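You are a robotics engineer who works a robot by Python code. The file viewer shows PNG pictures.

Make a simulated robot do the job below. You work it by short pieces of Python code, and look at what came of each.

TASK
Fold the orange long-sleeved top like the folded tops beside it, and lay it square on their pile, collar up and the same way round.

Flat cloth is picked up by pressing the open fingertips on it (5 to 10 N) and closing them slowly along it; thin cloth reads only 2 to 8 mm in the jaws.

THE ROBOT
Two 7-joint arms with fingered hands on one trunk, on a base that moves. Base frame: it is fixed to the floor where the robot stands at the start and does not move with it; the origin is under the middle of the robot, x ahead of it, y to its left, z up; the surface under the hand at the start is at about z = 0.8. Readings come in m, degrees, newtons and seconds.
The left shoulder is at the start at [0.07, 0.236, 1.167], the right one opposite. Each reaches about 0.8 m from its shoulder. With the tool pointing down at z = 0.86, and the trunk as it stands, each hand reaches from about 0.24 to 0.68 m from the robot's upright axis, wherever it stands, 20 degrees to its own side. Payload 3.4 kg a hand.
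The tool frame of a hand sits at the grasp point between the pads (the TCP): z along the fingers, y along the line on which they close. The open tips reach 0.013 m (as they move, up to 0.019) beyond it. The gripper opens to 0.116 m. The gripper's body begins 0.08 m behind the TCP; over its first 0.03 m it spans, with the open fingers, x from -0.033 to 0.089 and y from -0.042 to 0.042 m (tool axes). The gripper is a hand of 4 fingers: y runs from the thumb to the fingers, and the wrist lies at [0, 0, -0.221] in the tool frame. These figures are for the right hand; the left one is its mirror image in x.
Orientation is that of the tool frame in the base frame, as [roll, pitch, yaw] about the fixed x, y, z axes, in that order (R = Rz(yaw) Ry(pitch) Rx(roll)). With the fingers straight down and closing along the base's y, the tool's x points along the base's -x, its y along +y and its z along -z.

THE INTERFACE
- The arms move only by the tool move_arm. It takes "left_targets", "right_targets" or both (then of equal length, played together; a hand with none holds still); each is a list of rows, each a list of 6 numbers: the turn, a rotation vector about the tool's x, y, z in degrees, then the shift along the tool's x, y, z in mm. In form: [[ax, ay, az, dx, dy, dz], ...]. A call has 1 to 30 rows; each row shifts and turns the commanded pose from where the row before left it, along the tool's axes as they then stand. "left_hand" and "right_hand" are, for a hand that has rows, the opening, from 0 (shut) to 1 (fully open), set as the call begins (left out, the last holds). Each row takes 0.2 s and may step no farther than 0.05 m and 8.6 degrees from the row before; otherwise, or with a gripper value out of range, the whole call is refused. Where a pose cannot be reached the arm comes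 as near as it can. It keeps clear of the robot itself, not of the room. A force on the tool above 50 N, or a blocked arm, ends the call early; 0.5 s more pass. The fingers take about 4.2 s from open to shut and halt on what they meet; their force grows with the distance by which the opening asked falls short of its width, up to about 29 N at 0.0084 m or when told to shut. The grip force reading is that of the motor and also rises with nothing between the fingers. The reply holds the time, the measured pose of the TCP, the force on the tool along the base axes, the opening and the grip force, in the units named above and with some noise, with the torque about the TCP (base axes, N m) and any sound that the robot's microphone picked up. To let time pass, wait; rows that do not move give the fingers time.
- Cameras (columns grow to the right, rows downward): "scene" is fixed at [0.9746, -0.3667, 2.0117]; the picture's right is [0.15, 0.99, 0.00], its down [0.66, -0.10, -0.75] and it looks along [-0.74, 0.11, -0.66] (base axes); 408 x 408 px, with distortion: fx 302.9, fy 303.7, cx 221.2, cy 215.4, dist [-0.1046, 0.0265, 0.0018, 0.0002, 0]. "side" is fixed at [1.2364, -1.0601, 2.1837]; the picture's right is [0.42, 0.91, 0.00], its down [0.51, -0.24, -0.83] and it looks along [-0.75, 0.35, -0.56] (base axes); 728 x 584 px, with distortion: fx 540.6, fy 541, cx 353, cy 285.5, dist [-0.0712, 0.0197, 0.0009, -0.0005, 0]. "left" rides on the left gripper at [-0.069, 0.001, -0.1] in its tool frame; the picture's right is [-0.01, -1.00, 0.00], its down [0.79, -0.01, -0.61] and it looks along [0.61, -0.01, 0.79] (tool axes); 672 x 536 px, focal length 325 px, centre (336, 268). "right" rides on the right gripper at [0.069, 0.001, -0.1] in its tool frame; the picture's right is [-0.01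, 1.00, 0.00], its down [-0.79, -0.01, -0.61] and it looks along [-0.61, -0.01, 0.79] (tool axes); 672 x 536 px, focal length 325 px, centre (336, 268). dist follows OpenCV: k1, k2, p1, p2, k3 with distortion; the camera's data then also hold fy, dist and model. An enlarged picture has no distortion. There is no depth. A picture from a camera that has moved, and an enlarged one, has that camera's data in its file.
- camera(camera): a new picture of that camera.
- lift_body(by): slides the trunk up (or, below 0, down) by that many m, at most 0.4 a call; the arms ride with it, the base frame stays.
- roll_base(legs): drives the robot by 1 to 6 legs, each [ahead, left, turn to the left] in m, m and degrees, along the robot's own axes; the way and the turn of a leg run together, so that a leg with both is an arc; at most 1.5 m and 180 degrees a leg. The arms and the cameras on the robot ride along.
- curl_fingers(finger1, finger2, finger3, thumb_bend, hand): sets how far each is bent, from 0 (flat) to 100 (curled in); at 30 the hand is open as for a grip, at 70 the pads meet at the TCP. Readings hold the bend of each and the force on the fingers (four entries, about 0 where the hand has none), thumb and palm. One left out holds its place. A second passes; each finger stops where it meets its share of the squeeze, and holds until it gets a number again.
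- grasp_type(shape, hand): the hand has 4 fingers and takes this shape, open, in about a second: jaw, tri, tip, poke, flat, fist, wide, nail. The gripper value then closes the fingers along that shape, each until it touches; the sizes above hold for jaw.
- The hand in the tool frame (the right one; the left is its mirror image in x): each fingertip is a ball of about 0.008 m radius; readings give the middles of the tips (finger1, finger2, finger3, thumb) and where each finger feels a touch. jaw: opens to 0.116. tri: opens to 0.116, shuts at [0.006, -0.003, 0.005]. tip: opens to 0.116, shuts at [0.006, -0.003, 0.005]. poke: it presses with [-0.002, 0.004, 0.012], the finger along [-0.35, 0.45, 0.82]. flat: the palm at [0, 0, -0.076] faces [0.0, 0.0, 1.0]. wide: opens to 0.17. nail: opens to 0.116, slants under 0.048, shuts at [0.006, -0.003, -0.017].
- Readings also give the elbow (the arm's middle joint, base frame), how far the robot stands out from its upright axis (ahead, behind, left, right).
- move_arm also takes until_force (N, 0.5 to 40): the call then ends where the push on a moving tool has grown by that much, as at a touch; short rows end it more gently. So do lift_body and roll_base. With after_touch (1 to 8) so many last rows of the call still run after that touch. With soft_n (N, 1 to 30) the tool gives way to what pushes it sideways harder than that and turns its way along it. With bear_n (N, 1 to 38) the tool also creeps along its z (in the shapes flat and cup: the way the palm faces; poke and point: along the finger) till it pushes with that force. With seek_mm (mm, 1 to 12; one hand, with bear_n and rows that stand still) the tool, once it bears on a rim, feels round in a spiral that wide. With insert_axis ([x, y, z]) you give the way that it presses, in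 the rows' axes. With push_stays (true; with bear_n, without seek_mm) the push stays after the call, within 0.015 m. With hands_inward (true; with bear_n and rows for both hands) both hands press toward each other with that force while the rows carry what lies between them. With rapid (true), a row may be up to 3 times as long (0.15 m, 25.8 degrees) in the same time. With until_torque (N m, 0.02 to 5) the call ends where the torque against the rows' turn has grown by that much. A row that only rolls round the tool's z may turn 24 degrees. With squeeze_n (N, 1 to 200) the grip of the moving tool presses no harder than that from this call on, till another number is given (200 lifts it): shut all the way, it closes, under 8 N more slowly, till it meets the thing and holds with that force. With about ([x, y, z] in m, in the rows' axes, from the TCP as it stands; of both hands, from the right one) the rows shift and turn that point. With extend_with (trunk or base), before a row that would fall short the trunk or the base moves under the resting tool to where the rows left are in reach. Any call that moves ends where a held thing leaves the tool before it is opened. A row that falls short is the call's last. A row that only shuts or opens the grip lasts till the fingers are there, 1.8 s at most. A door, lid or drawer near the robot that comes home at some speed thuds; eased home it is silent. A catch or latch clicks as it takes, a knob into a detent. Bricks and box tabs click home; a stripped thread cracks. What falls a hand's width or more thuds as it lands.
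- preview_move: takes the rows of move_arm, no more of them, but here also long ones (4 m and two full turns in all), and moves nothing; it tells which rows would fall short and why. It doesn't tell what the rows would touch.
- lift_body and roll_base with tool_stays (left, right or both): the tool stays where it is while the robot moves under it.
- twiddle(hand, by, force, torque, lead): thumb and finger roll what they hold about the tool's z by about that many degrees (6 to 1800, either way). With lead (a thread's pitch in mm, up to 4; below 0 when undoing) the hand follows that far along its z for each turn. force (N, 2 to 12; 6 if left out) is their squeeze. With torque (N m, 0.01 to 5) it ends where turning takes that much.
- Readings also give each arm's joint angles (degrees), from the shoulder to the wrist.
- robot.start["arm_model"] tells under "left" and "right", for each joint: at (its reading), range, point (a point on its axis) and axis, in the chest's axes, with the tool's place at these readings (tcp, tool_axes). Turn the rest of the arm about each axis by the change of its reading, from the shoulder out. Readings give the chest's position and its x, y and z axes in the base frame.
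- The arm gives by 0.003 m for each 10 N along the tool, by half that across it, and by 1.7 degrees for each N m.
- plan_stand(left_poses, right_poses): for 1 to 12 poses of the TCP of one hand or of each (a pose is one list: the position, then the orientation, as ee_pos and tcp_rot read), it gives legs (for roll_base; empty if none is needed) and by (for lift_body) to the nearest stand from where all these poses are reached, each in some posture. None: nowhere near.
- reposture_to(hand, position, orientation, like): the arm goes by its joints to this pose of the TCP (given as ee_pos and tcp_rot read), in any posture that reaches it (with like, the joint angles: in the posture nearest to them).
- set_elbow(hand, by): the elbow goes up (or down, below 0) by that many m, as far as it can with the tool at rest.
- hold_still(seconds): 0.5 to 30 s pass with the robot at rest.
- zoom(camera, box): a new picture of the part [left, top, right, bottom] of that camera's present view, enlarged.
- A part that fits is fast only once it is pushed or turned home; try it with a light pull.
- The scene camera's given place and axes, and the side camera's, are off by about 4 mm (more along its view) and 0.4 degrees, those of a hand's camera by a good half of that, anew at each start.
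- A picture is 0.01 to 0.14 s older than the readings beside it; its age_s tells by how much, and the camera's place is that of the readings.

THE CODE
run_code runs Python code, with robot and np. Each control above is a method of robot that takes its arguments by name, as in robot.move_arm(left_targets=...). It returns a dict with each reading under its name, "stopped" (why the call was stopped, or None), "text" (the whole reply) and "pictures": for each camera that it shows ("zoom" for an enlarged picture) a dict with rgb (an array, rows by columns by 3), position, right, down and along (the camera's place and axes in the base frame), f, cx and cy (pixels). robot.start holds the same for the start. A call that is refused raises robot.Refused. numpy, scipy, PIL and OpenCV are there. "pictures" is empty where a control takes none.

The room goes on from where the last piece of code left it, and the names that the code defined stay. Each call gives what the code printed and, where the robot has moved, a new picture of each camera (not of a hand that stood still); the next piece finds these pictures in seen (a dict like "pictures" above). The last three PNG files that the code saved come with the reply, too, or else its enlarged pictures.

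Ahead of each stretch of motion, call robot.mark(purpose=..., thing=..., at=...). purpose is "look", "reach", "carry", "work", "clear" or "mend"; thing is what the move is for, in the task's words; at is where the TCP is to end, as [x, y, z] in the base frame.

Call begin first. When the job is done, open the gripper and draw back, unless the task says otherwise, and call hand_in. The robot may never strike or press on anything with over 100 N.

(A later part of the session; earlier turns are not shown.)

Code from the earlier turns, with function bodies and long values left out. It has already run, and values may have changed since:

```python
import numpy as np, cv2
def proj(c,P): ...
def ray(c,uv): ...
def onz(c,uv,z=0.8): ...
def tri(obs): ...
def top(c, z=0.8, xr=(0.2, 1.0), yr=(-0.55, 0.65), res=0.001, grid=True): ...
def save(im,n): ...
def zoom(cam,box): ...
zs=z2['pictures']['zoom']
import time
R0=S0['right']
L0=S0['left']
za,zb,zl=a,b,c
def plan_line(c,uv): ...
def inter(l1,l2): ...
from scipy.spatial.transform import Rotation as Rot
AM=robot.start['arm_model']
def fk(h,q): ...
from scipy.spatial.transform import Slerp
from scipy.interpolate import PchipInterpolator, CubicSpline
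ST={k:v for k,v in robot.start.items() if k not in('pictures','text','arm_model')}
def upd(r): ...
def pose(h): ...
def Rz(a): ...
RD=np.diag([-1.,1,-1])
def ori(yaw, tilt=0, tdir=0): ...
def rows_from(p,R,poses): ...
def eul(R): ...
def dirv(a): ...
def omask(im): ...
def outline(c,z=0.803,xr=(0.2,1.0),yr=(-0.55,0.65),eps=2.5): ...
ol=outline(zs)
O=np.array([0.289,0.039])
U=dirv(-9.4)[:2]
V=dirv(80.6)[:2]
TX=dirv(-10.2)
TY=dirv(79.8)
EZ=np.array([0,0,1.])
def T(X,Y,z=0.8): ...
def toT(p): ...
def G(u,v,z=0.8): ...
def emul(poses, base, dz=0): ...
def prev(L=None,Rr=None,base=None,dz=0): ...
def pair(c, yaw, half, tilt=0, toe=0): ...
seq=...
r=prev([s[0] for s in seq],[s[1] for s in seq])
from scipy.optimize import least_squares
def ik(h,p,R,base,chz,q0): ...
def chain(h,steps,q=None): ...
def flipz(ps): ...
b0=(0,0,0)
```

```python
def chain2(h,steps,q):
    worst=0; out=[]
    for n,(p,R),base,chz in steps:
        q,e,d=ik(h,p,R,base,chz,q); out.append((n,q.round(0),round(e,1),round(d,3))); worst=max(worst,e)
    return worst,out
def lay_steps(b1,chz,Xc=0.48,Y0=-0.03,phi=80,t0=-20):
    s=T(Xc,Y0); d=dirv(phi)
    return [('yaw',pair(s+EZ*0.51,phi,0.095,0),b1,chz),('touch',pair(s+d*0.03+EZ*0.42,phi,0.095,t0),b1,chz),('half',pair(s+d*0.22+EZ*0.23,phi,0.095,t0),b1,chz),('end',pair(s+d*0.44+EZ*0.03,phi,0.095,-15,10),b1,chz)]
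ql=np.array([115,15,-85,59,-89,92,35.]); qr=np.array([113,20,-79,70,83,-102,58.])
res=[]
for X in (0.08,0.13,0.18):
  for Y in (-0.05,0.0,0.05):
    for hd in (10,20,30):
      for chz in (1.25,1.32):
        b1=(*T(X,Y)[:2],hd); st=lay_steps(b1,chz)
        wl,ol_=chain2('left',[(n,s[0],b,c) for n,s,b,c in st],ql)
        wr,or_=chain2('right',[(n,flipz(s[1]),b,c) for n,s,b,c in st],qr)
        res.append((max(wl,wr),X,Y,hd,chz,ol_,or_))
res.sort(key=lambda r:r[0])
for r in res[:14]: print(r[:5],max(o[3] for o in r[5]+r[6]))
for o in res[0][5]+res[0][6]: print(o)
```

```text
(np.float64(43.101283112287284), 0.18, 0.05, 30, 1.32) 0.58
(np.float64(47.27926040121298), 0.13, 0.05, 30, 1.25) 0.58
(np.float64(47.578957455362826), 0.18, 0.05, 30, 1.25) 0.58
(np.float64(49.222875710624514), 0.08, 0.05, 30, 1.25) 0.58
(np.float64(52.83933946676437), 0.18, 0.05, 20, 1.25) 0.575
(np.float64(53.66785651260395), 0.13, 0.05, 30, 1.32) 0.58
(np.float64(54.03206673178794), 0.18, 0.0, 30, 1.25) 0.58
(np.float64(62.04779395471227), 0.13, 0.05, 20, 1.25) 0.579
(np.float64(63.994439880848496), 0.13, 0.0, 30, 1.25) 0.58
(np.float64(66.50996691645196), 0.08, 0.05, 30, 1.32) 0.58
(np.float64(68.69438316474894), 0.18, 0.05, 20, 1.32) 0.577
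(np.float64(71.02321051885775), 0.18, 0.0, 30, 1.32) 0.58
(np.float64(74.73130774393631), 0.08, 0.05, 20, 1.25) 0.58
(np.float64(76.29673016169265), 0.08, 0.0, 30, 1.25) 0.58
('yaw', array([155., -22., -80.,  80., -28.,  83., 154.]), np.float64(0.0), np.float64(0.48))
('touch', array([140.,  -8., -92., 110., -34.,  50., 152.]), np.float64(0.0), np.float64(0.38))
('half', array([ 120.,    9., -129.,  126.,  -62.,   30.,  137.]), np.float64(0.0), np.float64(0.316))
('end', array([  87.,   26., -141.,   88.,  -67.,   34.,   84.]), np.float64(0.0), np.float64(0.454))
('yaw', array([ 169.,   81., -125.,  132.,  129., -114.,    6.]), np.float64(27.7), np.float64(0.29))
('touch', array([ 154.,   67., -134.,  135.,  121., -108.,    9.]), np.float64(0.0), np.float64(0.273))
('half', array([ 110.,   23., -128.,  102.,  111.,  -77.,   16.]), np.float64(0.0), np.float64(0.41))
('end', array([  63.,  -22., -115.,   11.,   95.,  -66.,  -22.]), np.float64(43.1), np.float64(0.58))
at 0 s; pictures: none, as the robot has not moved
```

```python
def rod(ax,a):
    K=np.array([[0,-ax[2],ax[1]],[ax[2],0,-ax[0]],[-ax[1],ax[0],0]]); return np.eye(3)+np.sin(a)*K+(1-np.cos(a))*K@K
PRE={h:(np.array(AM[h]['point']),np.array(AM[h]['axis'])/np.linalg.norm(AM[h]['axis'],axis=1)[:,None],np.array(AM[h]['at']),np.array(AM[h]['tcp']),Rot.from_matrix(np.array(AM[h]['tool_axes']).T).as_matrix(),np.array(AM[h]['range'])) for h in AM}
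def fkj(h,q):
    P,A,at,tcp,TR,rg=PRE[h]; R=np.eye(3); t=np.zeros(3); pts=np.zeros((7,3)); axs=np.zeros((7,3))
    for i in range(7):
        pts[i]=R@P[i]+t; axs[i]=R@A[i]; Ri=rod(A[i],np.radians(q[i]-at[i])); t=t+R@(P[i]-Ri@P[i]); R=R@Ri
    return R@tcp+t,R@TR,pts,axs
def ik(h,p,R,base,chz,q0,m=3):
    pc=Rz(-base[2])@(np.asarray(p)-np.array([base[0],base[1],chz])); Rc=Rz(-base[2])@R
    rg=PRE[h][5]; lo,hi=rg[:,0]+m,rg[:,1]-m; lo=lo.copy(); lo[3]=25; q=np.clip(np.array(q0,float),lo,hi)
    for it in range(30):
        pp,RR,pts,axs=fkj(h,q)
        e=np.r_[pc-pp,0.2*cv2.Rodrigues(Rc@RR.T)[0].ravel()]
        if np.linalg.norm(e)<3e-4: break
        J=np.r_[np.cross(axs,pp-pts).T,0.2*axs.T]; free=np.ones(7)
        for _ in range(2):
            Jf=J*free; dq=np.degrees(Jf.T@np.linalg.solve(Jf@Jf.T+3e-4*np.eye(6),e))
            free=free*~(((q<=lo+1e-6)&(dq<0))|((q>=hi-1e-6)&(dq>0)))
        dq*=min(1,20/max(1e-9,abs(dq).max())); q=np.clip(q+dq,lo,hi)
    return q,np.linalg.norm(e)*1000,np.linalg.norm(pts[5]-pts[1])
t=time.time(); res=[]
for al in (30,45,60):
  for sx in (0.27,0.33,0.39):
    for sy in (-0.25,-0.17,-0.09):
      for chz in (1.22,1.29):
        for t0 in (0,-15,-30):
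          s=np.array([sx,sy,0.8]); d=dirv(al)
          st=[('hang',pair(s+EZ*0.5,al,0.095,10)),('touch',pair(s+d*0.03+EZ*0.42,al,0.095,t0)),('half',pair(s+d*0.22+EZ*0.23,al,0.095,t0)),('end',pair(s+d*0.44+EZ*0.03,al,0.095,0,10))]
          wl,ol_=chain2('left',[(n,x[0],b0,chz) for n,x in st],ql)
          if wl>60: continue
          wr,or_=chain2('right',[(n,flipz(x[1]),b0,chz) for n,x in st],qr)
          res.append((round(max(wl,wr),1),al,sx,sy,chz,t0,ol_,or_))
res.sort(key=lambda r:r[0]); print(time.time()-t)
for r in res[:20]: print(r[:6],[o[2] for o in r[6]+r[7]])
for o in res[0][6]+res[0][7]: print(o)
```

```text
7.126440525054932
(np.float64(48.6), 60, 0.27, -0.25, 1.29, 0) [np.float64(40.1), np.float64(0.0), np.float64(0.1), np.float64(0.1), np.float64(0.1), np.float64(0.0), np.float64(0.0), np.float64(48.6)]
(np.float64(48.6), 60, 0.27, -0.25, 1.29, -15) [np.float64(40.1), np.float64(0.1), np.float64(0.0), np.float64(0.1), np.float64(0.1), np.float64(0.1), np.float64(0.0), np.float64(48.6)]
(np.float64(48.6), 60, 0.27, -0.25, 1.29, -30) [np.float64(40.1), np.float64(0.0), np.float64(0.0), np.float64(0.0), np.float64(0.1), np.float64(0.1), np.float64(0.1), np.float64(48.6)]
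(np.float64(49.9), 45, 0.27, -0.25, 1.22, 0) [np.float64(34.6), np.float64(0.0), np.float64(0.0), np.float64(0.2), np.float64(7.3), np.float64(0.0), np.float64(0.1), np.float64(49.9)]
(np.float64(49.9), 45, 0.27, -0.25, 1.22, -15) [np.float64(34.6), np.float64(0.0), np.float64(0.0), np.float64(0.0), np.float64(7.3), np.float64(0.0), np.float64(0.1), np.float64(49.9)]
(np.float64(49.9), 45, 0.27, -0.25, 1.22, -30) [np.float64(34.6), np.float64(0.1), np.float64(0.0), np.float64(0.0), np.float64(7.3), np.float64(1.3), np.float64(0.2), np.float64(49.9)]
(np.float64(56.5), 60, 0.27, -0.25, 1.22, 0) [np.float64(56.5), np.float64(0.0), np.float64(0.2), np.float64(0.1), np.float64(0.1), np.float64(0.0), np.float64(0.0), np.float64(31.5)]
(np.float64(56.5), 60, 0.27, -0.25, 1.22, -15) [np.float64(56.5), np.float64(0.0), np.float64(0.1), np.float64(0.0), np.float64(0.1), np.float64(0.0), np.float64(0.0), np.float64(31.5)]
(np.float64(56.5), 60, 0.27, -0.25, 1.22, -30) [np.float64(56.5), np.float64(0.3), np.float64(0.1), np.float64(0.0), np.float64(0.1), np.float64(0.2), np.float64(0.1), np.float64(31.5)]
(np.float64(62.5), 30, 0.27, -0.25, 1.22, 0) [np.float64(16.1), np.float64(0.0), np.float64(0.0), np.float64(11.0), np.float64(27.8), np.float64(0.2), np.float64(0.1), np.float64(62.5)]
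(np.float64(62.5), 30, 0.27, -0.25, 1.22, -15) [np.float64(16.1), np.float64(0.0), np.float64(0.0), np.float64(11.0), np.float64(27.8), np.float64(0.1), np.float64(0.1), np.float64(62.5)]
(np.float64(62.5), 30, 0.27, -0.25, 1.22, -30) [np.float64(16.1), np.float64(0.2), np.float64(0.0), np.float64(11.0), np.float64(27.8), np.float64(21.3), np.float64(0.0), np.float64(62.5)]
(np.float64(65.7), 60, 0.27, -0.17, 1.22, 0) [np.float64(0.0), np.float64(0.0), np.float64(0.1), np.float64(0.3), np.float64(0.1), np.float64(0.0), np.float64(0.0), np.float64(65.7)]
(np.float64(65.7), 60, 0.27, -0.17, 1.22, -15) [np.float64(0.0), np.float64(0.2), np.float64(0.1), np.float64(0.0), np.float64(0.1), np.float64(0.0), np.float64(0.1), np.float64(65.7)]
(np.float64(65.7), 60, 0.27, -0.17, 1.22, -30) [np.float64(0.0), np.float64(0.0), np.float64(0.0), np.float64(0.0), np.float64(0.1), np.float64(0.1), np.float64(0.0), np.float64(65.7)]
(np.float64(66.6), 60, 0.33, -0.25, 1.22, 0) [np.float64(51.9), np.float64(0.0), np.float64(0.1), np.float64(0.1), np.float64(0.2), np.float64(0.0), np.float64(0.0), np.float64(66.6)]
(np.float64(66.6), 60, 0.33, -0.25, 1.22, -15) [np.float64(51.9), np.float64(0.0), np.float64(0.1), np.float64(0.0), np.float64(0.2), np.float64(0.0), np.float64(0.1), np.float64(66.6)]
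(np.float64(66.6), 60, 0.33, -0.25, 1.22, -30) [np.float64(51.9), np.float64(0.1), np.float64(0.0), np.float64(0.0), np.float64(0.2), np.float64(0.0), np.float64(0.1), np.float64(66.6)]
(np.float64(67.1), 45, 0.27, -0.25, 1.29, 0) [np.float64(13.9), np.float64(0.0), np.float64(0.0), np.float64(0.0), np.float64(0.3), np.float64(0.0), np.float64(0.1), np.float64(67.1)]
(np.float64(67.1), 45, 0.27, -0.25, 1.29, -15) [np.float64(13.9), np.float64(0.0), np.float64(0.0), np.float64(0.1), np.float64(0.3), np.float64(0.0), np.float64(0.1), np.float64(67.1)]
('hang', array([150., -20., -85.,  72., -37.,  90., 157.]), np.float64(40.1), np.float64(0.498))
('touch', array([141., -18., -92.,  87., -40.,  78., 158.]), np.float64(0.0), np.float64(0.46))
('half', array([ 128.,    2., -125.,  120.,  -63.,   47.,  155.]), np.float64(0.1), np.float64(0.341))
('end', array([  93.,   29., -141.,   99.,  -96.,   41.,  120.]), np.float64(0.1), np.float64(0.42))
('hang', array([ 126.,   76.,  -85.,  114.,  120., -112.,  -13.]), np.float64(0.1), np.float64(0.363))
('touch', array([ 118.,   71.,  -92.,  120.,  111., -106.,   -7.]), np.float64(0.0), np.float64(0.338))
('half', array([  97.,   33., -105.,   99.,   94.,  -78.,    5.]), np.float64(0.0), np.float64(0.418))
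('end', array([  68.,  -17., -109.,   25.,   89.,  -57.,  -24.]), np.float64(48.6), np.float64(0.576))
at 0 s; pictures: none, as the robot has not moved
```

```python
from scipy.spatial.transform import RotationSpline
def path(start,wps,n,ts=None,ease=(True,True)):
    ps=[start]+list(wps); P=np.array([p for p,_ in ps]); Rs=Rot.from_matrix(np.array([R for _,R in ps]))
    if ts is None:
        seg=np.linalg.norm(np.diff(P,axis=0),axis=1)+1e-4
        seg=np.maximum(seg,0.1*(Rs[:-1].inv()*Rs[1:]).magnitude()); ts=np.r_[0,np.cumsum(seg)]
    ts=np.array(ts,float); ts/=ts[-1]
    k=(np.arange(n)+0.5)/n; w=np.ones(n); a=min(0.3,3.5/n)
    if ease[0]: w*=np.sin(np.clip(k/a,0,1)*np.pi/2)
    if ease[1]: w*=np.sin(np.clip((1-k)/a,0,1)*np.pi/2)
    s=np.clip(np.cumsum(w)/w.sum(),0,1)
    Pi=PchipInterpolator(ts,P)(s) if len(ps)>2 else P[0]+s[:,None]*(P[1]-P[0])
    Ri=Slerp(ts,Rs)(s).as_matrix()
    return list(zip(Pi,Ri))
def brief(r):
    print('t',r.get('time'),'stopped:',r.get('stopped'))
    for h in('left','right'):
        print(h[0],ST[h+'_ee_pos'],ST[h+'_tcp_rot'],'F',ST[h+'_wrist_force'],'w',ST[h+'_grip_width'],'gf',ST[h+'_grip_force'],'ff',ST[h+'_finger forces'],'q',ST[h+'_joint angles'])
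    print('base',ST['robot x, y, heading'],'chest z',ST['chest position'][2])
def mkrows(L=None,Rr=None,n=12,ts=None,ease=(True,True),tail=0):
    kw={}
    for h,w in(('left',L),('right',Rr)):
        if w is None: continue
        rows=rows_from(*pose(h),path(pose(h),w,n,ts,ease))+[[0.]*6]*tail
        a=np.array(rows); assert np.linalg.norm(a[:,:3],axis=1).max()<8.6 and np.linalg.norm(a[:,3:],axis=1).max()<50,(h,np.linalg.norm(a[:,:3],axis=1).max(),np.linalg.norm(a[:,3:],axis=1).max())
        kw[h+'_targets']=rows
    return kw
def go(L=None,Rr=None,n=12,ts=None,ease=(True,True),tail=0,check=True,**opt):
    kw=mkrows(L,Rr,n,ts,ease,tail)
    if check:
        t=robot.preview_move(**kw)['text']
        if 'every row is in reach' not in t: print('PREVIEW:',t); return None
    r=upd(robot.move_arm(**kw,**opt)); brief(r); return r
def pair2(*a,**k):
    l,r=pair(*a,**k); return l,flipz(r)
gl,gr=pair2(G(0.049,0,0.875),-9.4,0.095,0,10)
robot.mark(purpose='reach',thing='shoulders of the orange top',at=[float(x) for x in G(0.049,0,0.815)])
r=go([gl],[gr],n=16,left_hand=0.31,right_hand=0.31)
print(r['text'])
```

```text
t 4.5 stopped: None
l [0.3523, 0.1229, 0.8752] [179.8, 0.1, -109.7] F [0.1, 0.1, 0.2] w 0.035 gf 0.0 ff [0.0, 0.0, 0.1, 0.0, 0.0, 0.0] q [100.1, 42.9, -114.5, 126.8, -94.6, 71.7, 63.3]
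r [0.3206, -0.0646, 0.8757] [-179.8, -0.3, 90.5] F [0.2, 0.0, -0.1] w 0.0363 gf 0.0 ff [0.0, 0.0, 0.0, 0.0, 0.0, 0.0] q [94.8, 32.3, -108.6, 127.1, 83.4, -74.5, 94.6]
base [0.004, 0.0038, 0.0] chest z 1.1693
time: 4.5
left_ee_pos: [0.3523, 0.1229, 0.8752]
left_tcp_rot: [179.8, 0.1, -109.7]
left_wrist_force: [0.1, 0.1, 0.2]
left_torque: [-0.04, 0.02, 0.02]
left_grip_width: 0.035
left_grip_force: 0.0
left_shape: jaw
left_bend: [58.0, 57.0, 57.0, 58.0]
left_finger forces: [0.0, 0.0, 0.1, 0.0, 0.0, 0.0]
left_fingertips: [[-0.0189, 0.0264, 0.0047], [0.0197, 0.0262, 0.0044], [0.0189, -0.0259, 0.0039], [-0.0185, -0.0258, 0.0048]]
left_joint angles: [100.1, 42.9, -114.5, 126.8, -94.6, 71.7, 63.3]
left_elbow: [0.287, 0.403, 1.196]
right_ee_pos: [0.3206, -0.0646, 0.8757]
right_tcp_rot: [-179.8, -0.3, 90.5]
right_wrist_force: [0.2, 0.0, -0.1]
right_torque: [-0.01, 0.03, 0.0]
right_grip_width: 0.0363
right_grip_force: 0.0
right_shape: jaw
right_bend: [58.0, 58.0, 58.0, 58.0]
right_finger forces: [0.0, 0.0, 0.0, 0.0, 0.0, 0.0]
right_fingertips: [[0.0187, 0.0264, 0.0048], [-0.0189, 0.0261, 0.0049], [-0.0194, -0.0258, 0.0052], [0.019, -0.0266, 0.0047]]
right_joint angles: [94.8, 32.3, -108.6, 127.1, 83.4, -74.5, 94.6]
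right_elbow: [0.316, -0.359, 1.181]
left joints allow a turn about the tool's z of: [230.0, -110.0]
right joints allow a turn about the tool's z of: [80.0, -260.0]
trunk travel left (down, up): [-0.673, 0.267]
robot x, y, heading: [0.004, 0.0038, 0.0]
stands out: [0.42, 0.26, 0.47, 0.43]
chest position: [0.003, 0.0003, 1.1693]
chest axes: [[1.0, 0.0, -0.0026], [0.0, 1.0, -0.0003], [0.0026, 0.0003, 1.0]]
at 5 s; pictures: scene, right, left, side
```

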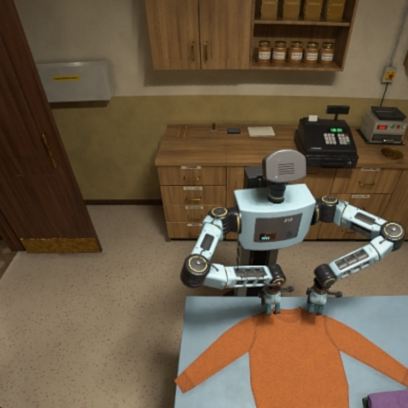

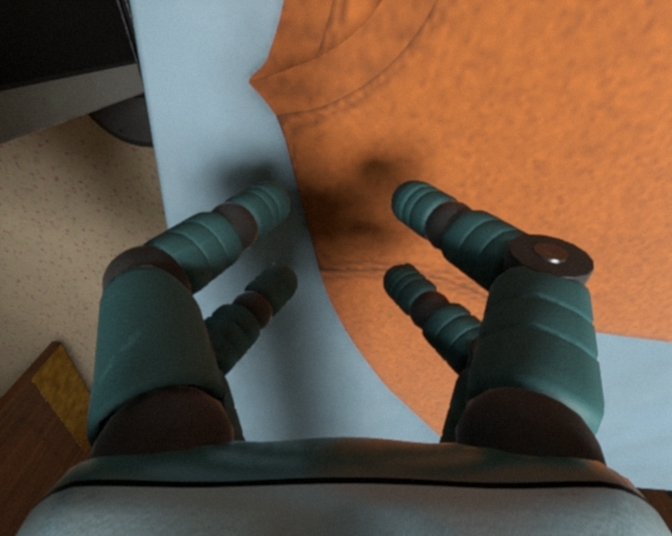

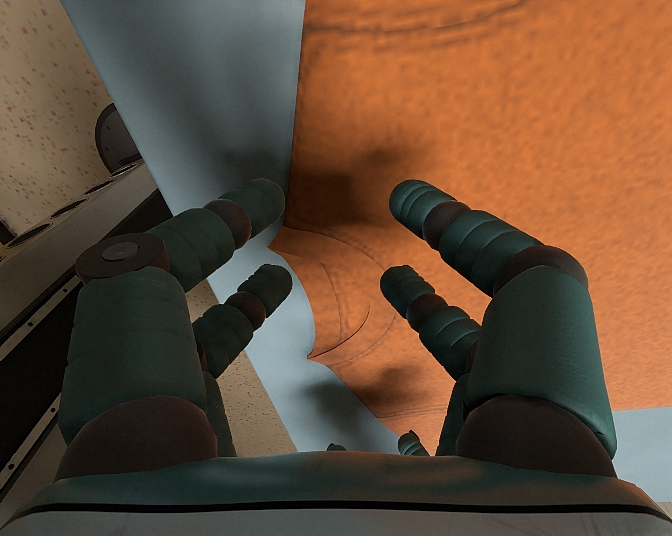

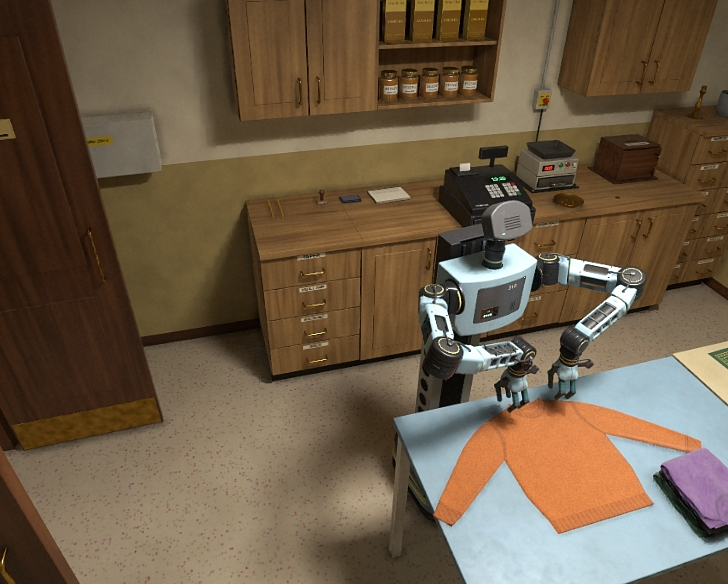

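```python
def tips(h,ps=None,half=None):
    p,R=pose(h) if ps is None else ps
    t=np.array(ST[h+'_fingertips'])
    if half is not None: t[:,1]=np.sign(t[:,1])*half
    return p+t@R.T
def mark_pts(c,pts,col=(0,255,0),im=None):
    im=np.ascontiguousarray(c['rgb']).copy() if im is None else im
    for P in pts:
        uv,_=proj(c,P); cv2.circle(im,(int(round(uv[0])),int(round(uv[1]))),4,col,1)
    return im
ims=[]
for h in('left','right'):
    t=tips(h); t[:,2]=0.803; ims.append(mark_pts(seen[h],t))
save(np.hstack(ims),'a1.png')
```

```text
at 5 s; pictures: a1.png
```

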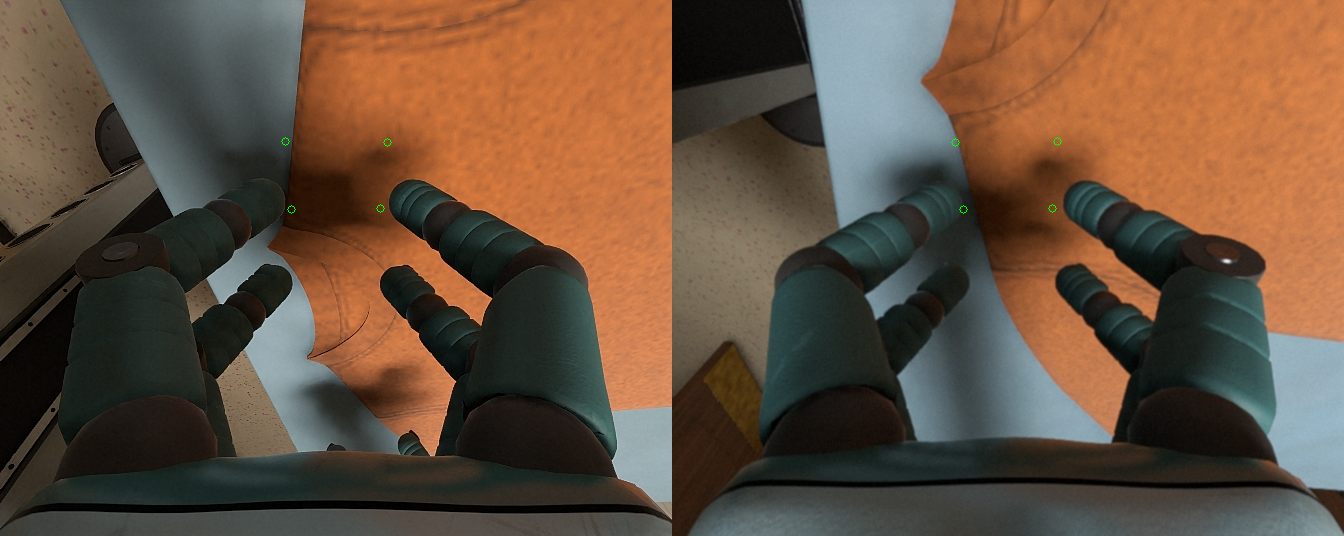

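```python
gl,gr=pair2(G(0.051,0,0.819),-9.4,0.095,0,10)
r=go([gl],[gr],n=5)
Z=[[0.]*6]
r=upd(robot.move_arm(left_targets=Z*5,right_targets=Z*5,bear_n=7)); brief(r)
r=upd(robot.move_arm(left_targets=Z*9,right_targets=Z*9,bear_n=7,left_hand=0,right_hand=0)); brief(r)
print(r['text'])
```

```text
t 6.1 stopped: None
l [0.3537, 0.1223, 0.8191] [-179.7, -0.3, -109.2] F [0.0, 0.8, 0.3] w 0.035 gf 0.0 ff [0.0, 0.1, 0.0, 0.0, 0.0, 0.1] q [95.2, 40.5, -119.3, 123.3, -101.8, 65.9, 65.2]
r [0.3236, -0.0656, 0.8187] [179.8, 0.3, 90.4] F [0.2, 0.3, 0.2] w 0.0363 gf 0.1 ff [0.0, 0.1, 0.0, 0.0, 0.1, 0.0] q [90.9, 29.3, -114.8, 123.0, 76.5, -69.6, 95.6]
base [0.004, 0.0038, 0.0] chest z 1.1625
t 7.3 stopped: None
l [0.354, 0.1218, 0.8149] [-179.4, -0.3, -109.2] F [-0.4, 0.3, 9.1] w 0.0356 gf 0.1 ff [0.0, 0.1, 0.0, 0.0, 0.1, 0.0] q [94.5, 40.2, -119.6, 122.8, -102.7, 65.4, 65.3]
r [0.3237, -0.0653, 0.8148] [179.6, 0.3, 90.4] F [0.4, 0.7, 7.0] w 0.0366 gf 0.0 ff [0.1, 0.0, 0.1, 0.0, 0.0, 0.1] q [90.5, 29.1, -115.3, 122.5, 75.7, -69.1, 95.6]
base [0.004, 0.0038, 0.0] chest z 1.1628
t 11.3 stopped: None
l [0.3542, 0.1212, 0.8159] [-179.5, -0.4, -109.2] F [-0.1, 0.5, 7.3] w 0.0 gf 28.8 ff [0.1, 0.0, 0.1, 0.0, 0.0, 0.0] q [94.6, 40.3, -119.3, 122.8, -102.3, 65.5, 65.1]
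r [0.3244, -0.065, 0.8144] [179.5, 0.4, 90.5] F [0.2, 1.5, 6.3] w 0.001 gf 29.1 ff [0.1, 0.0, 0.0, 0.0, 0.0, 0.0] q [90.4, 29.0, -115.2, 122.4, 75.7, -69.3, 95.6]
base [0.004, 0.0038, 0.0] chest z 1.1625
time: 11.3
left_ee_pos: [0.3542, 0.1212, 0.8159]
left_tcp_rot: [-179.5, -0.4, -109.2]
left_wrist_force: [-0.1, 0.5, 7.3]
left_mean force: [-0.12, 0.3, 6.57]
left_torque: [-0.23, 0.02, 0.0]
left_grip_width: 0.0
left_grip_force: 28.8
left_shape: jaw
left_bend: [71.0, 70.0, 69.0, 68.0]
left_finger forces: [0.1, 0.0, 0.1, 0.0, 0.0, 0.0]
left_fingertips: [[-0.0191, 0.0052, 0.0052], [0.0192, 0.0069, 0.005], [0.0194, -0.0081, 0.0049], [-0.0188, -0.0104, 0.0035]]
left_joint angles: [94.6, 40.3, -119.3, 122.8, -102.3, 65.5, 65.1]
left_elbow: [0.295, 0.394, 1.166]
right_ee_pos: [0.3244, -0.065, 0.8144]
right_tcp_rot: [179.5, 0.4, 90.5]
right_wrist_force: [0.2, 1.5, 6.3]
right_mean force: [0.75, 1.34, 6.54]
right_torque: [-0.08, -0.07, 0.01]
right_grip_width: 0.001
right_grip_force: 29.1
right_shape: jaw
right_bend: [65.0, 64.0, 74.0, 70.0]
right_finger forces: [0.1, 0.0, 0.0, 0.0, 0.0, 0.0]
right_fingertips: [[0.0198, 0.0163, 0.0037], [-0.0184, 0.0172, 0.0043], [-0.0188, 0.0009, 0.0043], [0.0194, -0.0008, 0.0032]]
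right_joint angles: [90.4, 29.0, -115.2, 122.4, 75.7, -69.3, 95.6]
right_elbow: [0.322, -0.346, 1.152]
left joints allow a turn about the tool's z of: [240.0, -110.0]
right joints allow a turn about the tool's z of: [80.0, -270.0]
trunk travel left (down, up): [-0.669, 0.271]
robot x, y, heading: [0.004, 0.0038, 0.0]
stands out: [0.41, 0.26, 0.47, 0.41]
chest position: [0.0018, 0.0004, 1.1625]
chest axes: [[1.0, 0.0, -0.0015], [0.0, 1.0, -0.0003], [0.0015, 0.0003, 1.0]]
at 11 s; pictures: scene, right, left, side
```

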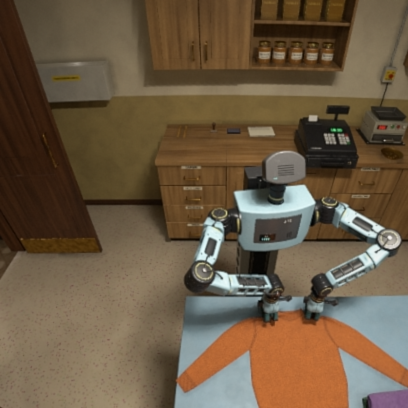

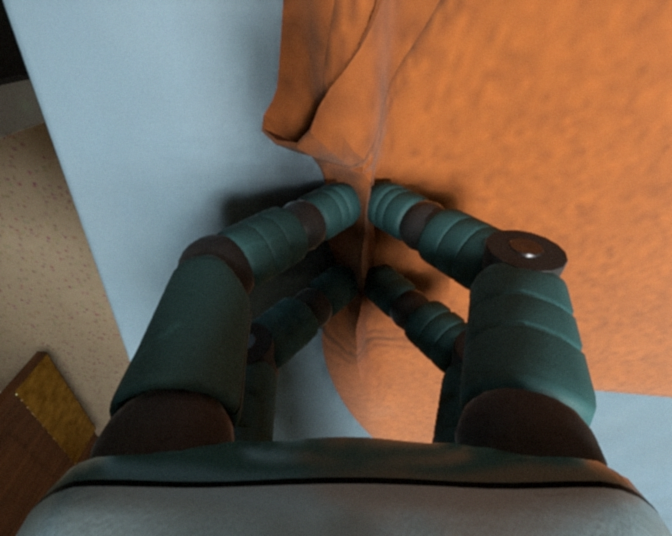

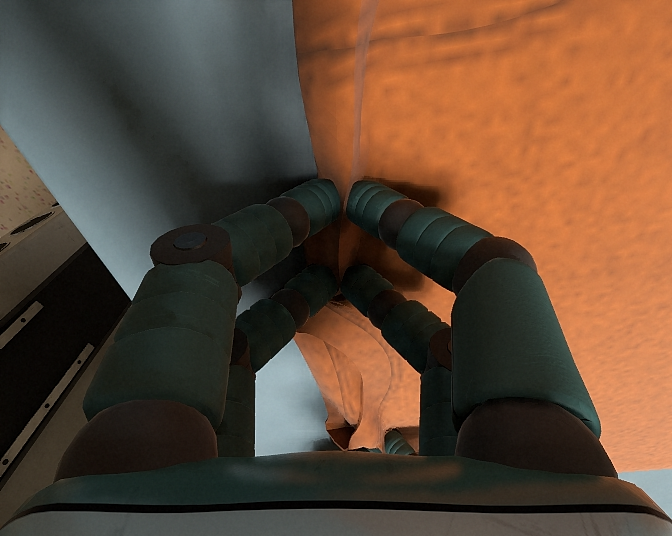

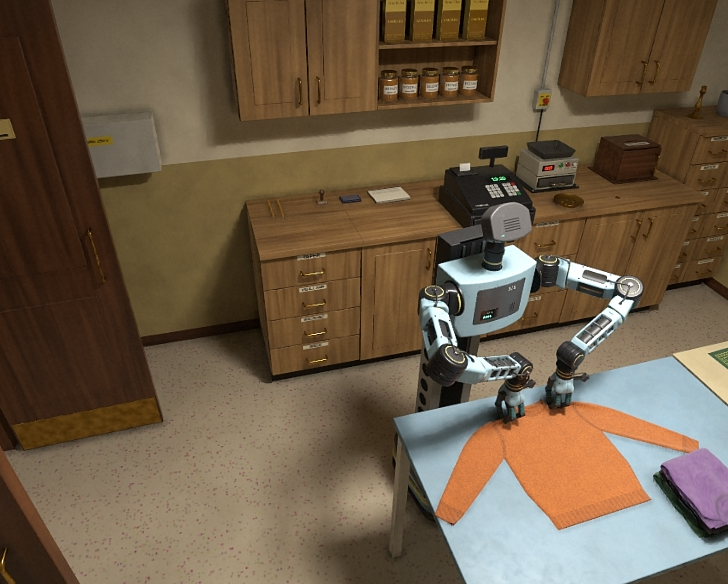

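```python
robot.mark(purpose='work',thing='orange top: lift it by the shoulders to turn it face down',at=[float(x) for x in G(0.31,0,1.31)])
w=[pair2(G(0.055,0,0.85),-9.4,0.095,0,9),pair2(G(0.12,0,0.96),-9.4,0.095,5,3)]
r=go([x[0] for x in w],[x[1] for x in w],n=9)
def views(box_side=[420,340,728,584],box_scene=[190,230,408,408]):
    a=zoom('side',box_side); b=zoom('scene',box_scene)
    save(a['rgb'],'a1.png'); save(cv2.resize(b['rgb'],None,fx=1.5,fy=1.5,interpolation=cv2.INTER_CUBIC),'a2.png'); return a,b
a,b=views()
```

```text
t 13.7 stopped: None
l [0.4229, 0.1108, 0.9567] [-175.3, 0.5, -102.4] F [-0.5, -0.1, -0.9] w 0.0 gf 28.7 ff [0.0, 0.0, 0.0, 0.0, 0.0, 0.0] q [108.7, 40.1, -106.8, 116.3, -83.7, 77.9, 61.5]
r [0.392, -0.0769, 0.9568] [175.4, 0.2, 83.8] F [-0.3, 1.3, -0.1] w 0.0007 gf 28.9 ff [0.0, 0.0, 0.0, 0.0, 0.0, 0.0] q [105.3, 34.8, -101.9, 119.3, 94.7, -81.4, 89.4]
base [0.004, 0.0038, 0.0] chest z 1.1619
at 14 s; pictures: scene, right, left, side, a1.png, a2.png
```

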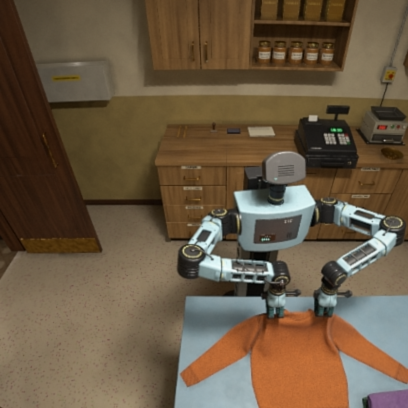

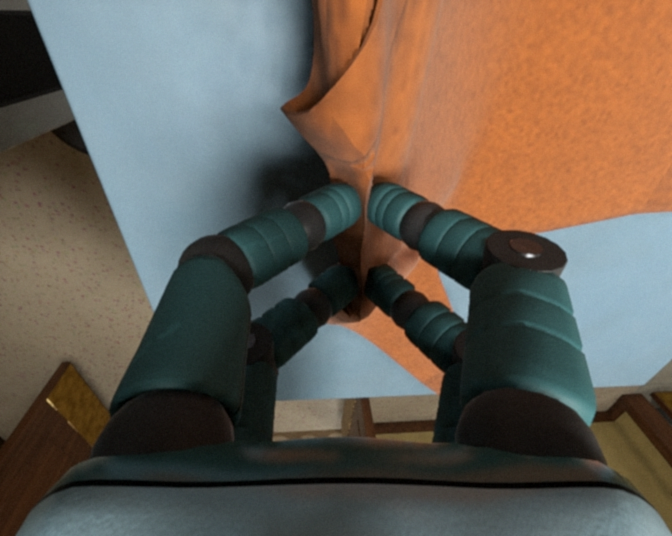

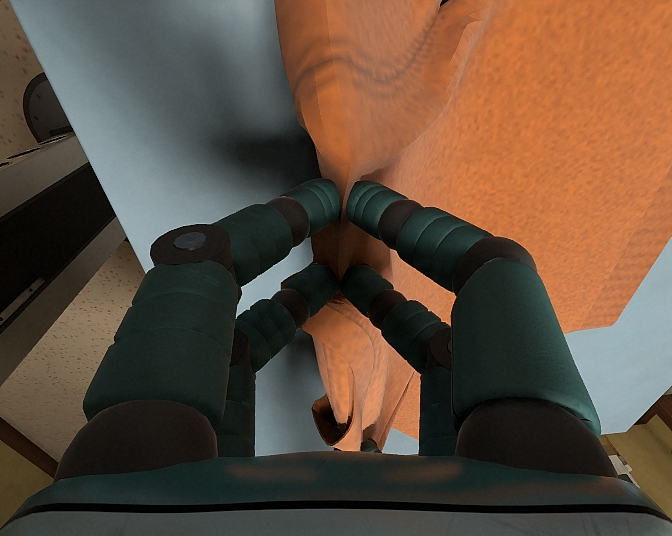

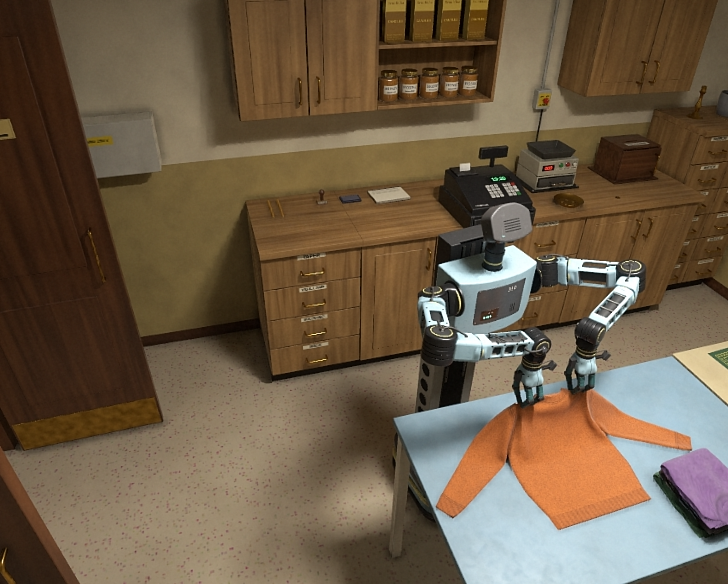

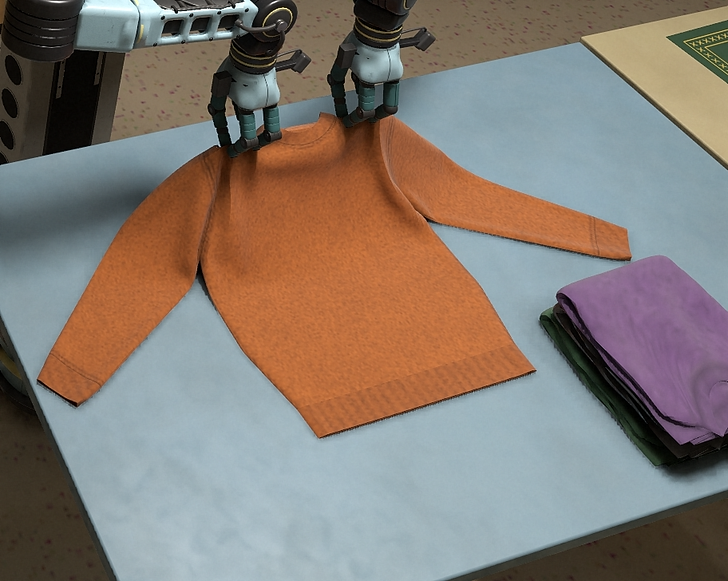

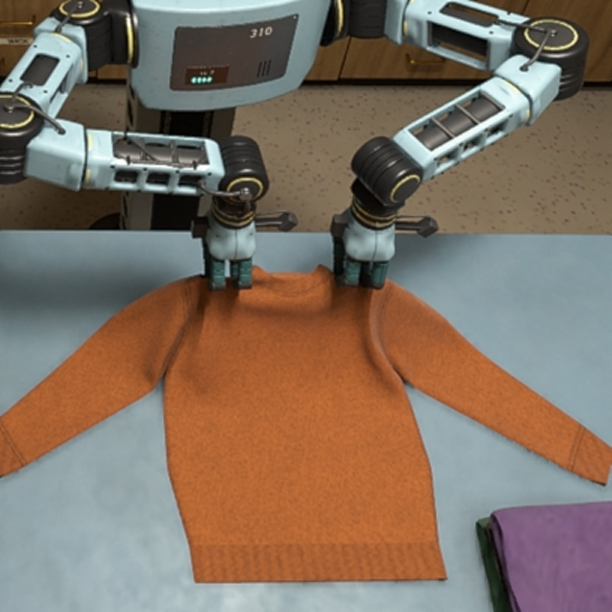

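```python
w=[pair2(G(0.22,0,1.08),-9.4,0.095,10,0),pair2(G(0.30,0,1.21),-9.4,0.095,15,0)]
r=go([x[0] for x in w],[x[1] for x in w],n=14)
if r: 
    r=upd(robot.lift_body(by=0.10)); brief(r)
a,b=views([440,260,728,540],[200,200,408,408])
```

```text
t 18.2 stopped: None
l [0.5999, 0.0819, 1.2099] [-164.9, 0.1, -99.4] F [-0.2, -0.1, -1.2] w 0.0 gf 29.4 ff [0.0, 0.0, 0.1, 0.0, 0.1, 0.0] q [121.0, 8.2, -94.0, 44.5, -75.8, 98.6, 28.0]
r [0.5685, -0.1053, 1.2101] [164.9, -0.1, 80.7] F [0.0, 1.2, -0.5] w 0.001 gf 28.9 ff [0.1, 0.0, 0.0, 0.0, 0.1, 0.0] q [122.2, 16.4, -92.0, 60.2, 101.2, -102.1, 53.4]
base [0.004, 0.0038, 0.0] chest z 1.1626
t 20.1 stopped: None
l [0.6008, 0.0819, 1.3093] [-165.0, 0.1, -99.3] F [-0.3, 0.1, -1.5] w 0.0 gf 29.1 ff [0.1, 0.1, 0.0, 0.0, 0.0, 0.1] q [121.5, 8.1, -95.4, 44.4, -74.5, 98.1, 27.8]
r [0.5695, -0.1056, 1.3088] [164.9, -0.1, 80.7] F [0.0, 1.5, -0.7] w 0.001 gf 28.7 ff [0.1, 0.1, 0.0, 0.0, 0.0, 0.0] q [122.2, 16.4, -92.3, 60.3, 101.4, -101.9, 53.4]
base [0.004, 0.0038, 0.0] chest z 1.2627
at 20 s; pictures: scene, right, left, side, a1.png, a2.png
```

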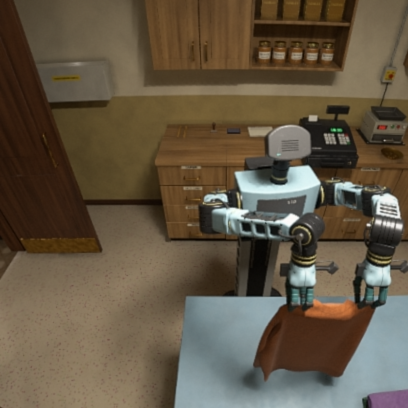

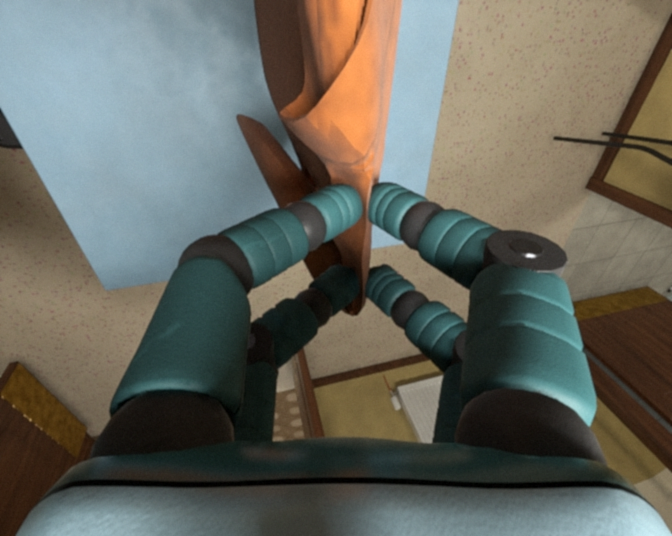

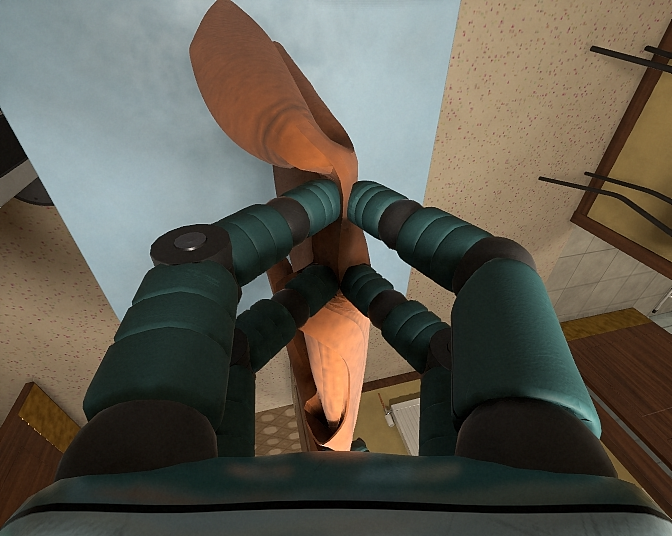

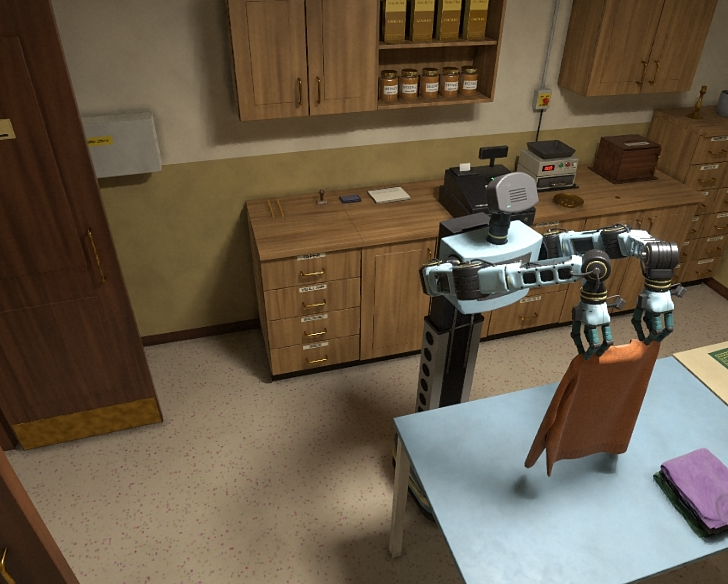

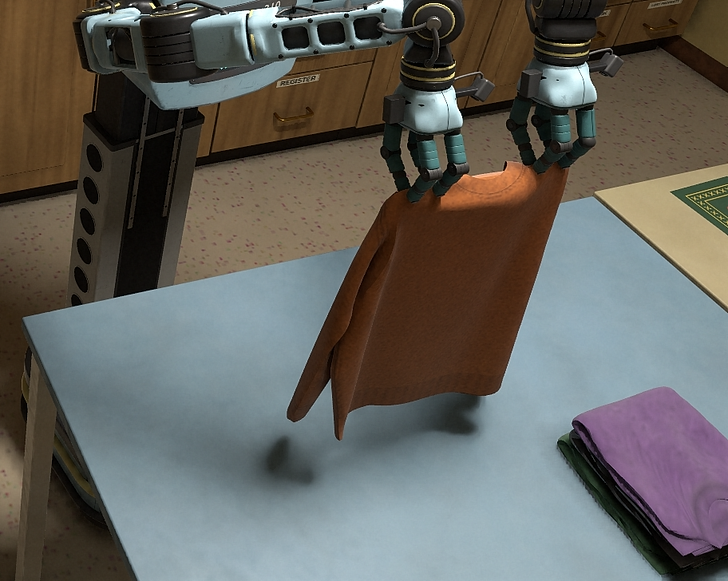

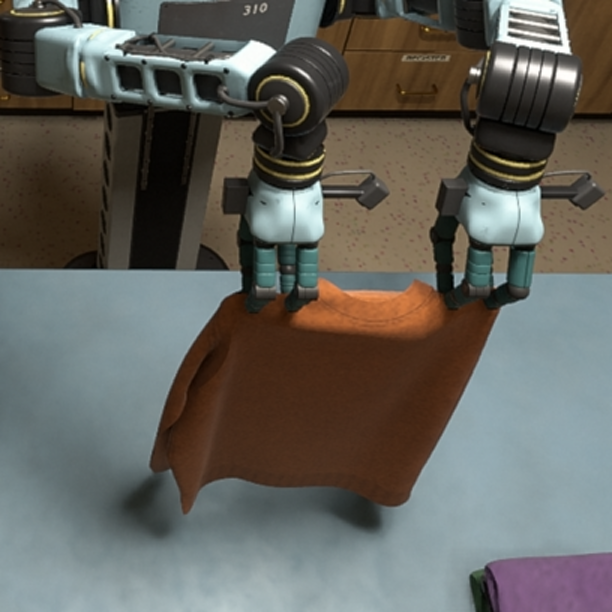

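```python
def s15(uv): return (uv[0]/1.5,uv[1]/1.5)
for n,ua,ub in [('hem R',(339,440),(185,514)),('cuff R',(293,421),(157,472)),('hem L',(497,392),(405,503)),('hem mid',(400,404),(280,487))]:
    P,e=tri([(a,ua),(b,s15(ub))]); print(n,P.round(3),np.round(e,4),'u,v',((P[:2]-O)@U).round(3),((P[:2]-O)@V).round(3))
ql=np.array(ST['left_joint angles']); qr=np.array(ST['right_joint angles']); chz=1.263
def test(st,ql=ql,qr=qr,show=True):
    wl,o1=chain2('left',[(n,x[0],bb,c) for n,x,bb,c in st],ql); wr,o2=chain2('right',[(n,x[1],bb,c) for n,x,bb,c in st],qr)
    if show:
        for o in o1+o2: print(o)
    return max(wl,wr)
for hd in (10,20,25):
  for X,Y in ((0.12,0.0),(0.15,0.0),(0.15,0.05)):
    b1=(*T(X,Y)[:2],hd); b2=(*T(0.14,0.27)[:2],-10); s=T(0.49,-0.03); d=TY
    st=[('y40',pair2(s+TX*0.04+EZ*0.51,45,0.095,10),b1,chz),('hang',pair2(s+EZ*0.5,79.8,0.095,0),b1,chz),('touch',pair2(s+d*0.04+EZ*0.42,79.8,0.095,-5),b1,chz),('half',pair2(s+d*0.2+EZ*0.27,79.8,0.095,-15),b1,chz),
        ('half2',pair2(s+d*0.2+EZ*0.27,79.8,0.095,-15),b2,chz),('end',pair2(s+d*0.46+EZ*0.03,79.8,0.095,-25,10),b2,chz)]
    print(hd,X,Y,test(st,show=(hd==20 and X==0.15 and Y==0)))
```

```text
hem R [ 0.615 -0.155  0.886] [0.0016 0.0016] u,v 0.353 -0.138
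cuff R [ 0.549 -0.173  0.857] [0.0004 0.0004] u,v 0.291 -0.167
hem L [0.638 0.133 0.863] [0.0028 0.0028] u,v 0.329 0.149
hem mid [ 0.599 -0.023  0.874] [0.0023 0.0023] u,v 0.316 -0.011
10 0.12 0.0 85.67080562035538
10 0.15 0.0 85.681786434236
10 0.15 0.05 83.19350780261063
20 0.12 0.0 84.48585181579895
('y40', array([141., -12., -84.,  74., -50., 102., 116.]), np.float64(0.2), np.float64(0.496))
('hang', array([145., -12., -83.,  79., -36.,  93., 156.]), np.float64(0.1), np.float64(0.482))
('touch', array([137.,  -1., -89., 101., -41.,  77., 158.]), np.float64(0.0), np.float64(0.41))
('half', array([ 120.,   32., -114.,  128.,  -63.,   58.,  143.]), np.float64(0.0), np.float64(0.307))
('half2', array([ 151.,   -7., -120.,  120.,  -28.,   28.,  169.]), np.float64(0.1), np.float64(0.337))
('end', array([  88.,   63., -144.,  129.,   54.,  -26.,  -23.]), np.float64(0.1), np.float64(0.3))
('y40', array([ 149.,   72., -104.,  111.,  121., -112.,   20.]), np.float64(0.1), np.float64(0.375))
('hang', array([ 142.,   57., -103.,  107.,  127., -111.,   -7.]), np.float64(0.0), np.float64(0.391))
('touch', array([ 135.,   52., -109.,  112.,  121., -101.,   -2.]), np.float64(0.3), np.float64(0.371))
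('half', array([ 112.,   12., -116.,   82.,  116.,  -89.,    1.]), np.float64(0.0), np.float64(0.475))
('half2', array([ 115.,   20., -115.,   97.,  107.,  -86.,  -20.]), np.float64(0.2), np.float64(0.424))
('end', array([ 54., -20., -84.,  43.,  44., -91., -31.]), np.float64(83.0), np.float64(0.555))
20 0.15 0.0 83.01260453910184
20 0.15 0.05 82.36686137628394
25 0.12 0.0 81.81890432656884
25 0.15 0.0 83.15717938643738
25 0.15 0.05 85.06085505970775
at 20 s; pictures: none, as the robot has not moved
```

```python
def laypose(t,tilt=0,toe=0,Xc=0.49,Y0=-0.05):
    # t: way laid from the hem's touch; height follows
    h=np.interp(t,[-0.02,0.02,0.10,0.25,0.40,0.46],[0.49,0.44,0.365,0.215,0.075,0.026])
    return pair2(T(Xc,Y0+t,0.8+h),79.8,0.095,tilt,toe)
res=[]
for hd in (15,20):
 for X,Y in ((0.15,0.0),(0.15,0.04)):
  for tm in (0.2,0.25,0.3):
   for X2,Y2,h2 in ((0.13,0.27,0),(0.13,0.3,0),(0.13,0.3,-10),(0.13,0.27,-10),(0.13,0.25,5)):
    b1=(*T(X,Y)[:2],hd); b2=(*T(X2,Y2)[:2],h2)
    st=[('y40',pair2(T(0.53,-0.04,1.31),45,0.095,10),b1,chz),('hang',laypose(-0.02),b1,chz),('touch',laypose(0.02),b1,chz),('half',laypose(tm,-5),b1,chz),
        ('half2',laypose(tm,-5),b2,chz),('end',laypose(0.46,0,8),b2,chz)]
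    res.append((round(test(st,show=False),1),hd,X,Y,tm,X2,Y2,h2))
res.sort()
for x in res[:25]: print(x)
```

```text
(np.float64(0.2), 15, 0.15, 0.0, 0.3, 0.13, 0.25, 5)
(np.float64(0.2), 20, 0.15, 0.0, 0.3, 0.13, 0.25, 5)
(np.float64(1.6), 15, 0.15, 0.0, 0.2, 0.13, 0.25, 5)
(np.float64(1.6), 20, 0.15, 0.0, 0.2, 0.13, 0.25, 5)
(np.float64(10.3), 15, 0.15, 0.04, 0.2, 0.13, 0.25, 5)
(np.float64(10.3), 15, 0.15, 0.04, 0.3, 0.13, 0.25, 5)
(np.float64(11.1), 15, 0.15, 0.0, 0.25, 0.13, 0.25, 5)
(np.float64(11.1), 15, 0.15, 0.04, 0.25, 0.13, 0.25, 5)
(np.float64(11.1), 20, 0.15, 0.0, 0.25, 0.13, 0.25, 5)
(np.float64(19.7), 20, 0.15, 0.04, 0.2, 0.13, 0.25, 5)
(np.float64(19.7), 20, 0.15, 0.04, 0.25, 0.13, 0.25, 5)
(np.float64(19.7), 20, 0.15, 0.04, 0.3, 0.13, 0.25, 5)
(np.float64(21.2), 15, 0.15, 0.0, 0.2, 0.13, 0.27, 0)
(np.float64(21.2), 15, 0.15, 0.0, 0.25, 0.13, 0.27, 0)
(np.float64(21.2), 15, 0.15, 0.0, 0.3, 0.13, 0.27, 0)
(np.float64(21.2), 15, 0.15, 0.04, 0.2, 0.13, 0.27, 0)
(np.float64(21.2), 15, 0.15, 0.04, 0.25, 0.13, 0.27, 0)
(np.float64(21.2), 15, 0.15, 0.04, 0.3, 0.13, 0.27, 0)
(np.float64(21.2), 20, 0.15, 0.0, 0.2, 0.13, 0.27, 0)
(np.float64(21.2), 20, 0.15, 0.0, 0.25, 0.13, 0.27, 0)
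(np.float64(21.2), 20, 0.15, 0.0, 0.3, 0.13, 0.27, 0)
(np.float64(21.2), 20, 0.15, 0.04, 0.2, 0.13, 0.27, 0)
(np.float64(21.2), 20, 0.15, 0.04, 0.25, 0.13, 0.27, 0)
(np.float64(21.2), 20, 0.15, 0.04, 0.3, 0.13, 0.27, 0)
(np.float64(24.6), 15, 0.15, 0.0, 0.2, 0.13, 0.3, 0)
at 20 s; pictures: none, as the robot has not moved
```

```python
b1=(*T(0.15,0.0)[:2],15)
def inframe(poses,base): return emul(poses,base)
cur=[(Rz(b1[2])@(pose(h)[0]-np.array([0.004,0.0038,0]))+np.array([b1[0],b1[1],0]),Rz(b1[2])@pose(h)[1]) for h in('left','right')]
print('hands after the drive',[toT(c[0]).round(3) for c in cur])
for X2,Y2,h2 in ((0.13,0.25,5),(0.15,0.28,5),(0.15,0.3,0),(0.15,0.32,0),(0.15,0.32,-10)):
    b2=(*T(X2,Y2)[:2],h2)
    w=[pair2(T(0.56,-0.01,1.31),40,0.095,10),laypose(-0.02),laypose(0.02),laypose(0.15,-5),laypose(0.3,-5)]
    L=emul([x[0] for x in w],b1); Rr=emul([x[1] for x in w],b1)
    w2=[laypose(0.3,-5),laypose(0.4,0,4),laypose(0.46,0,8),laypose(0.49,0,8)]
    L+=emul([x[0] for x in w2],b2); Rr+=emul([x[1] for x in w2],b2)
    print((X2,Y2,h2),prev(L,Rr)['text'].split('left fingertips')[0])
```

```text
hands after the drive [array([0.657, 0.325]), array([0.708, 0.142])]
(0.13, 0.25, 5) left hand would fall short: row 7, 8, 9 (row 7: the arm would meet the robot's body; short by 0.114 m and 5.0 degrees; another posture of the arm reaches the last pose; with extend_with the robot looks for a place from which the rows are in reach)

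(0.15, 0.28, 5) left hand would fall short: row 6, 7, 8, 9 (row 6: the arm would meet the robot's body; short by 0.04 m and 2.0 degrees; another posture of the arm reaches the last pose; with extend_with the robot looks for a place from which the rows are in reach)

(0.15, 0.3, 0) left hand would fall short: row 6, 7, 8, 9 (row 6: the arm would meet the robot's body; short by 0.05 m and 3.0 degrees; another posture of the arm reaches the last pose; with extend_with the robot looks for a place from which the rows are in reach)

(0.15, 0.32, 0) left hand would fall short: row 6, 7, 8, 9 (row 6: the arm would meet the robot's body; short by 0.062 m and 3.0 degrees; another posture of the arm reaches the last pose; with extend_with the robot looks for a place from which the rows are in reach)

(0.15, 0.32, -10) left hand would fall short: row 6, 7, 8, 9 (row 6: the arm would meet the robot's body; short by 0.049 m and 6.0 degrees; another posture of the arm reaches the last pose; with extend_with the robot looks for a place from which the rows are in reach)
at 23 s; pictures: scene, side
```

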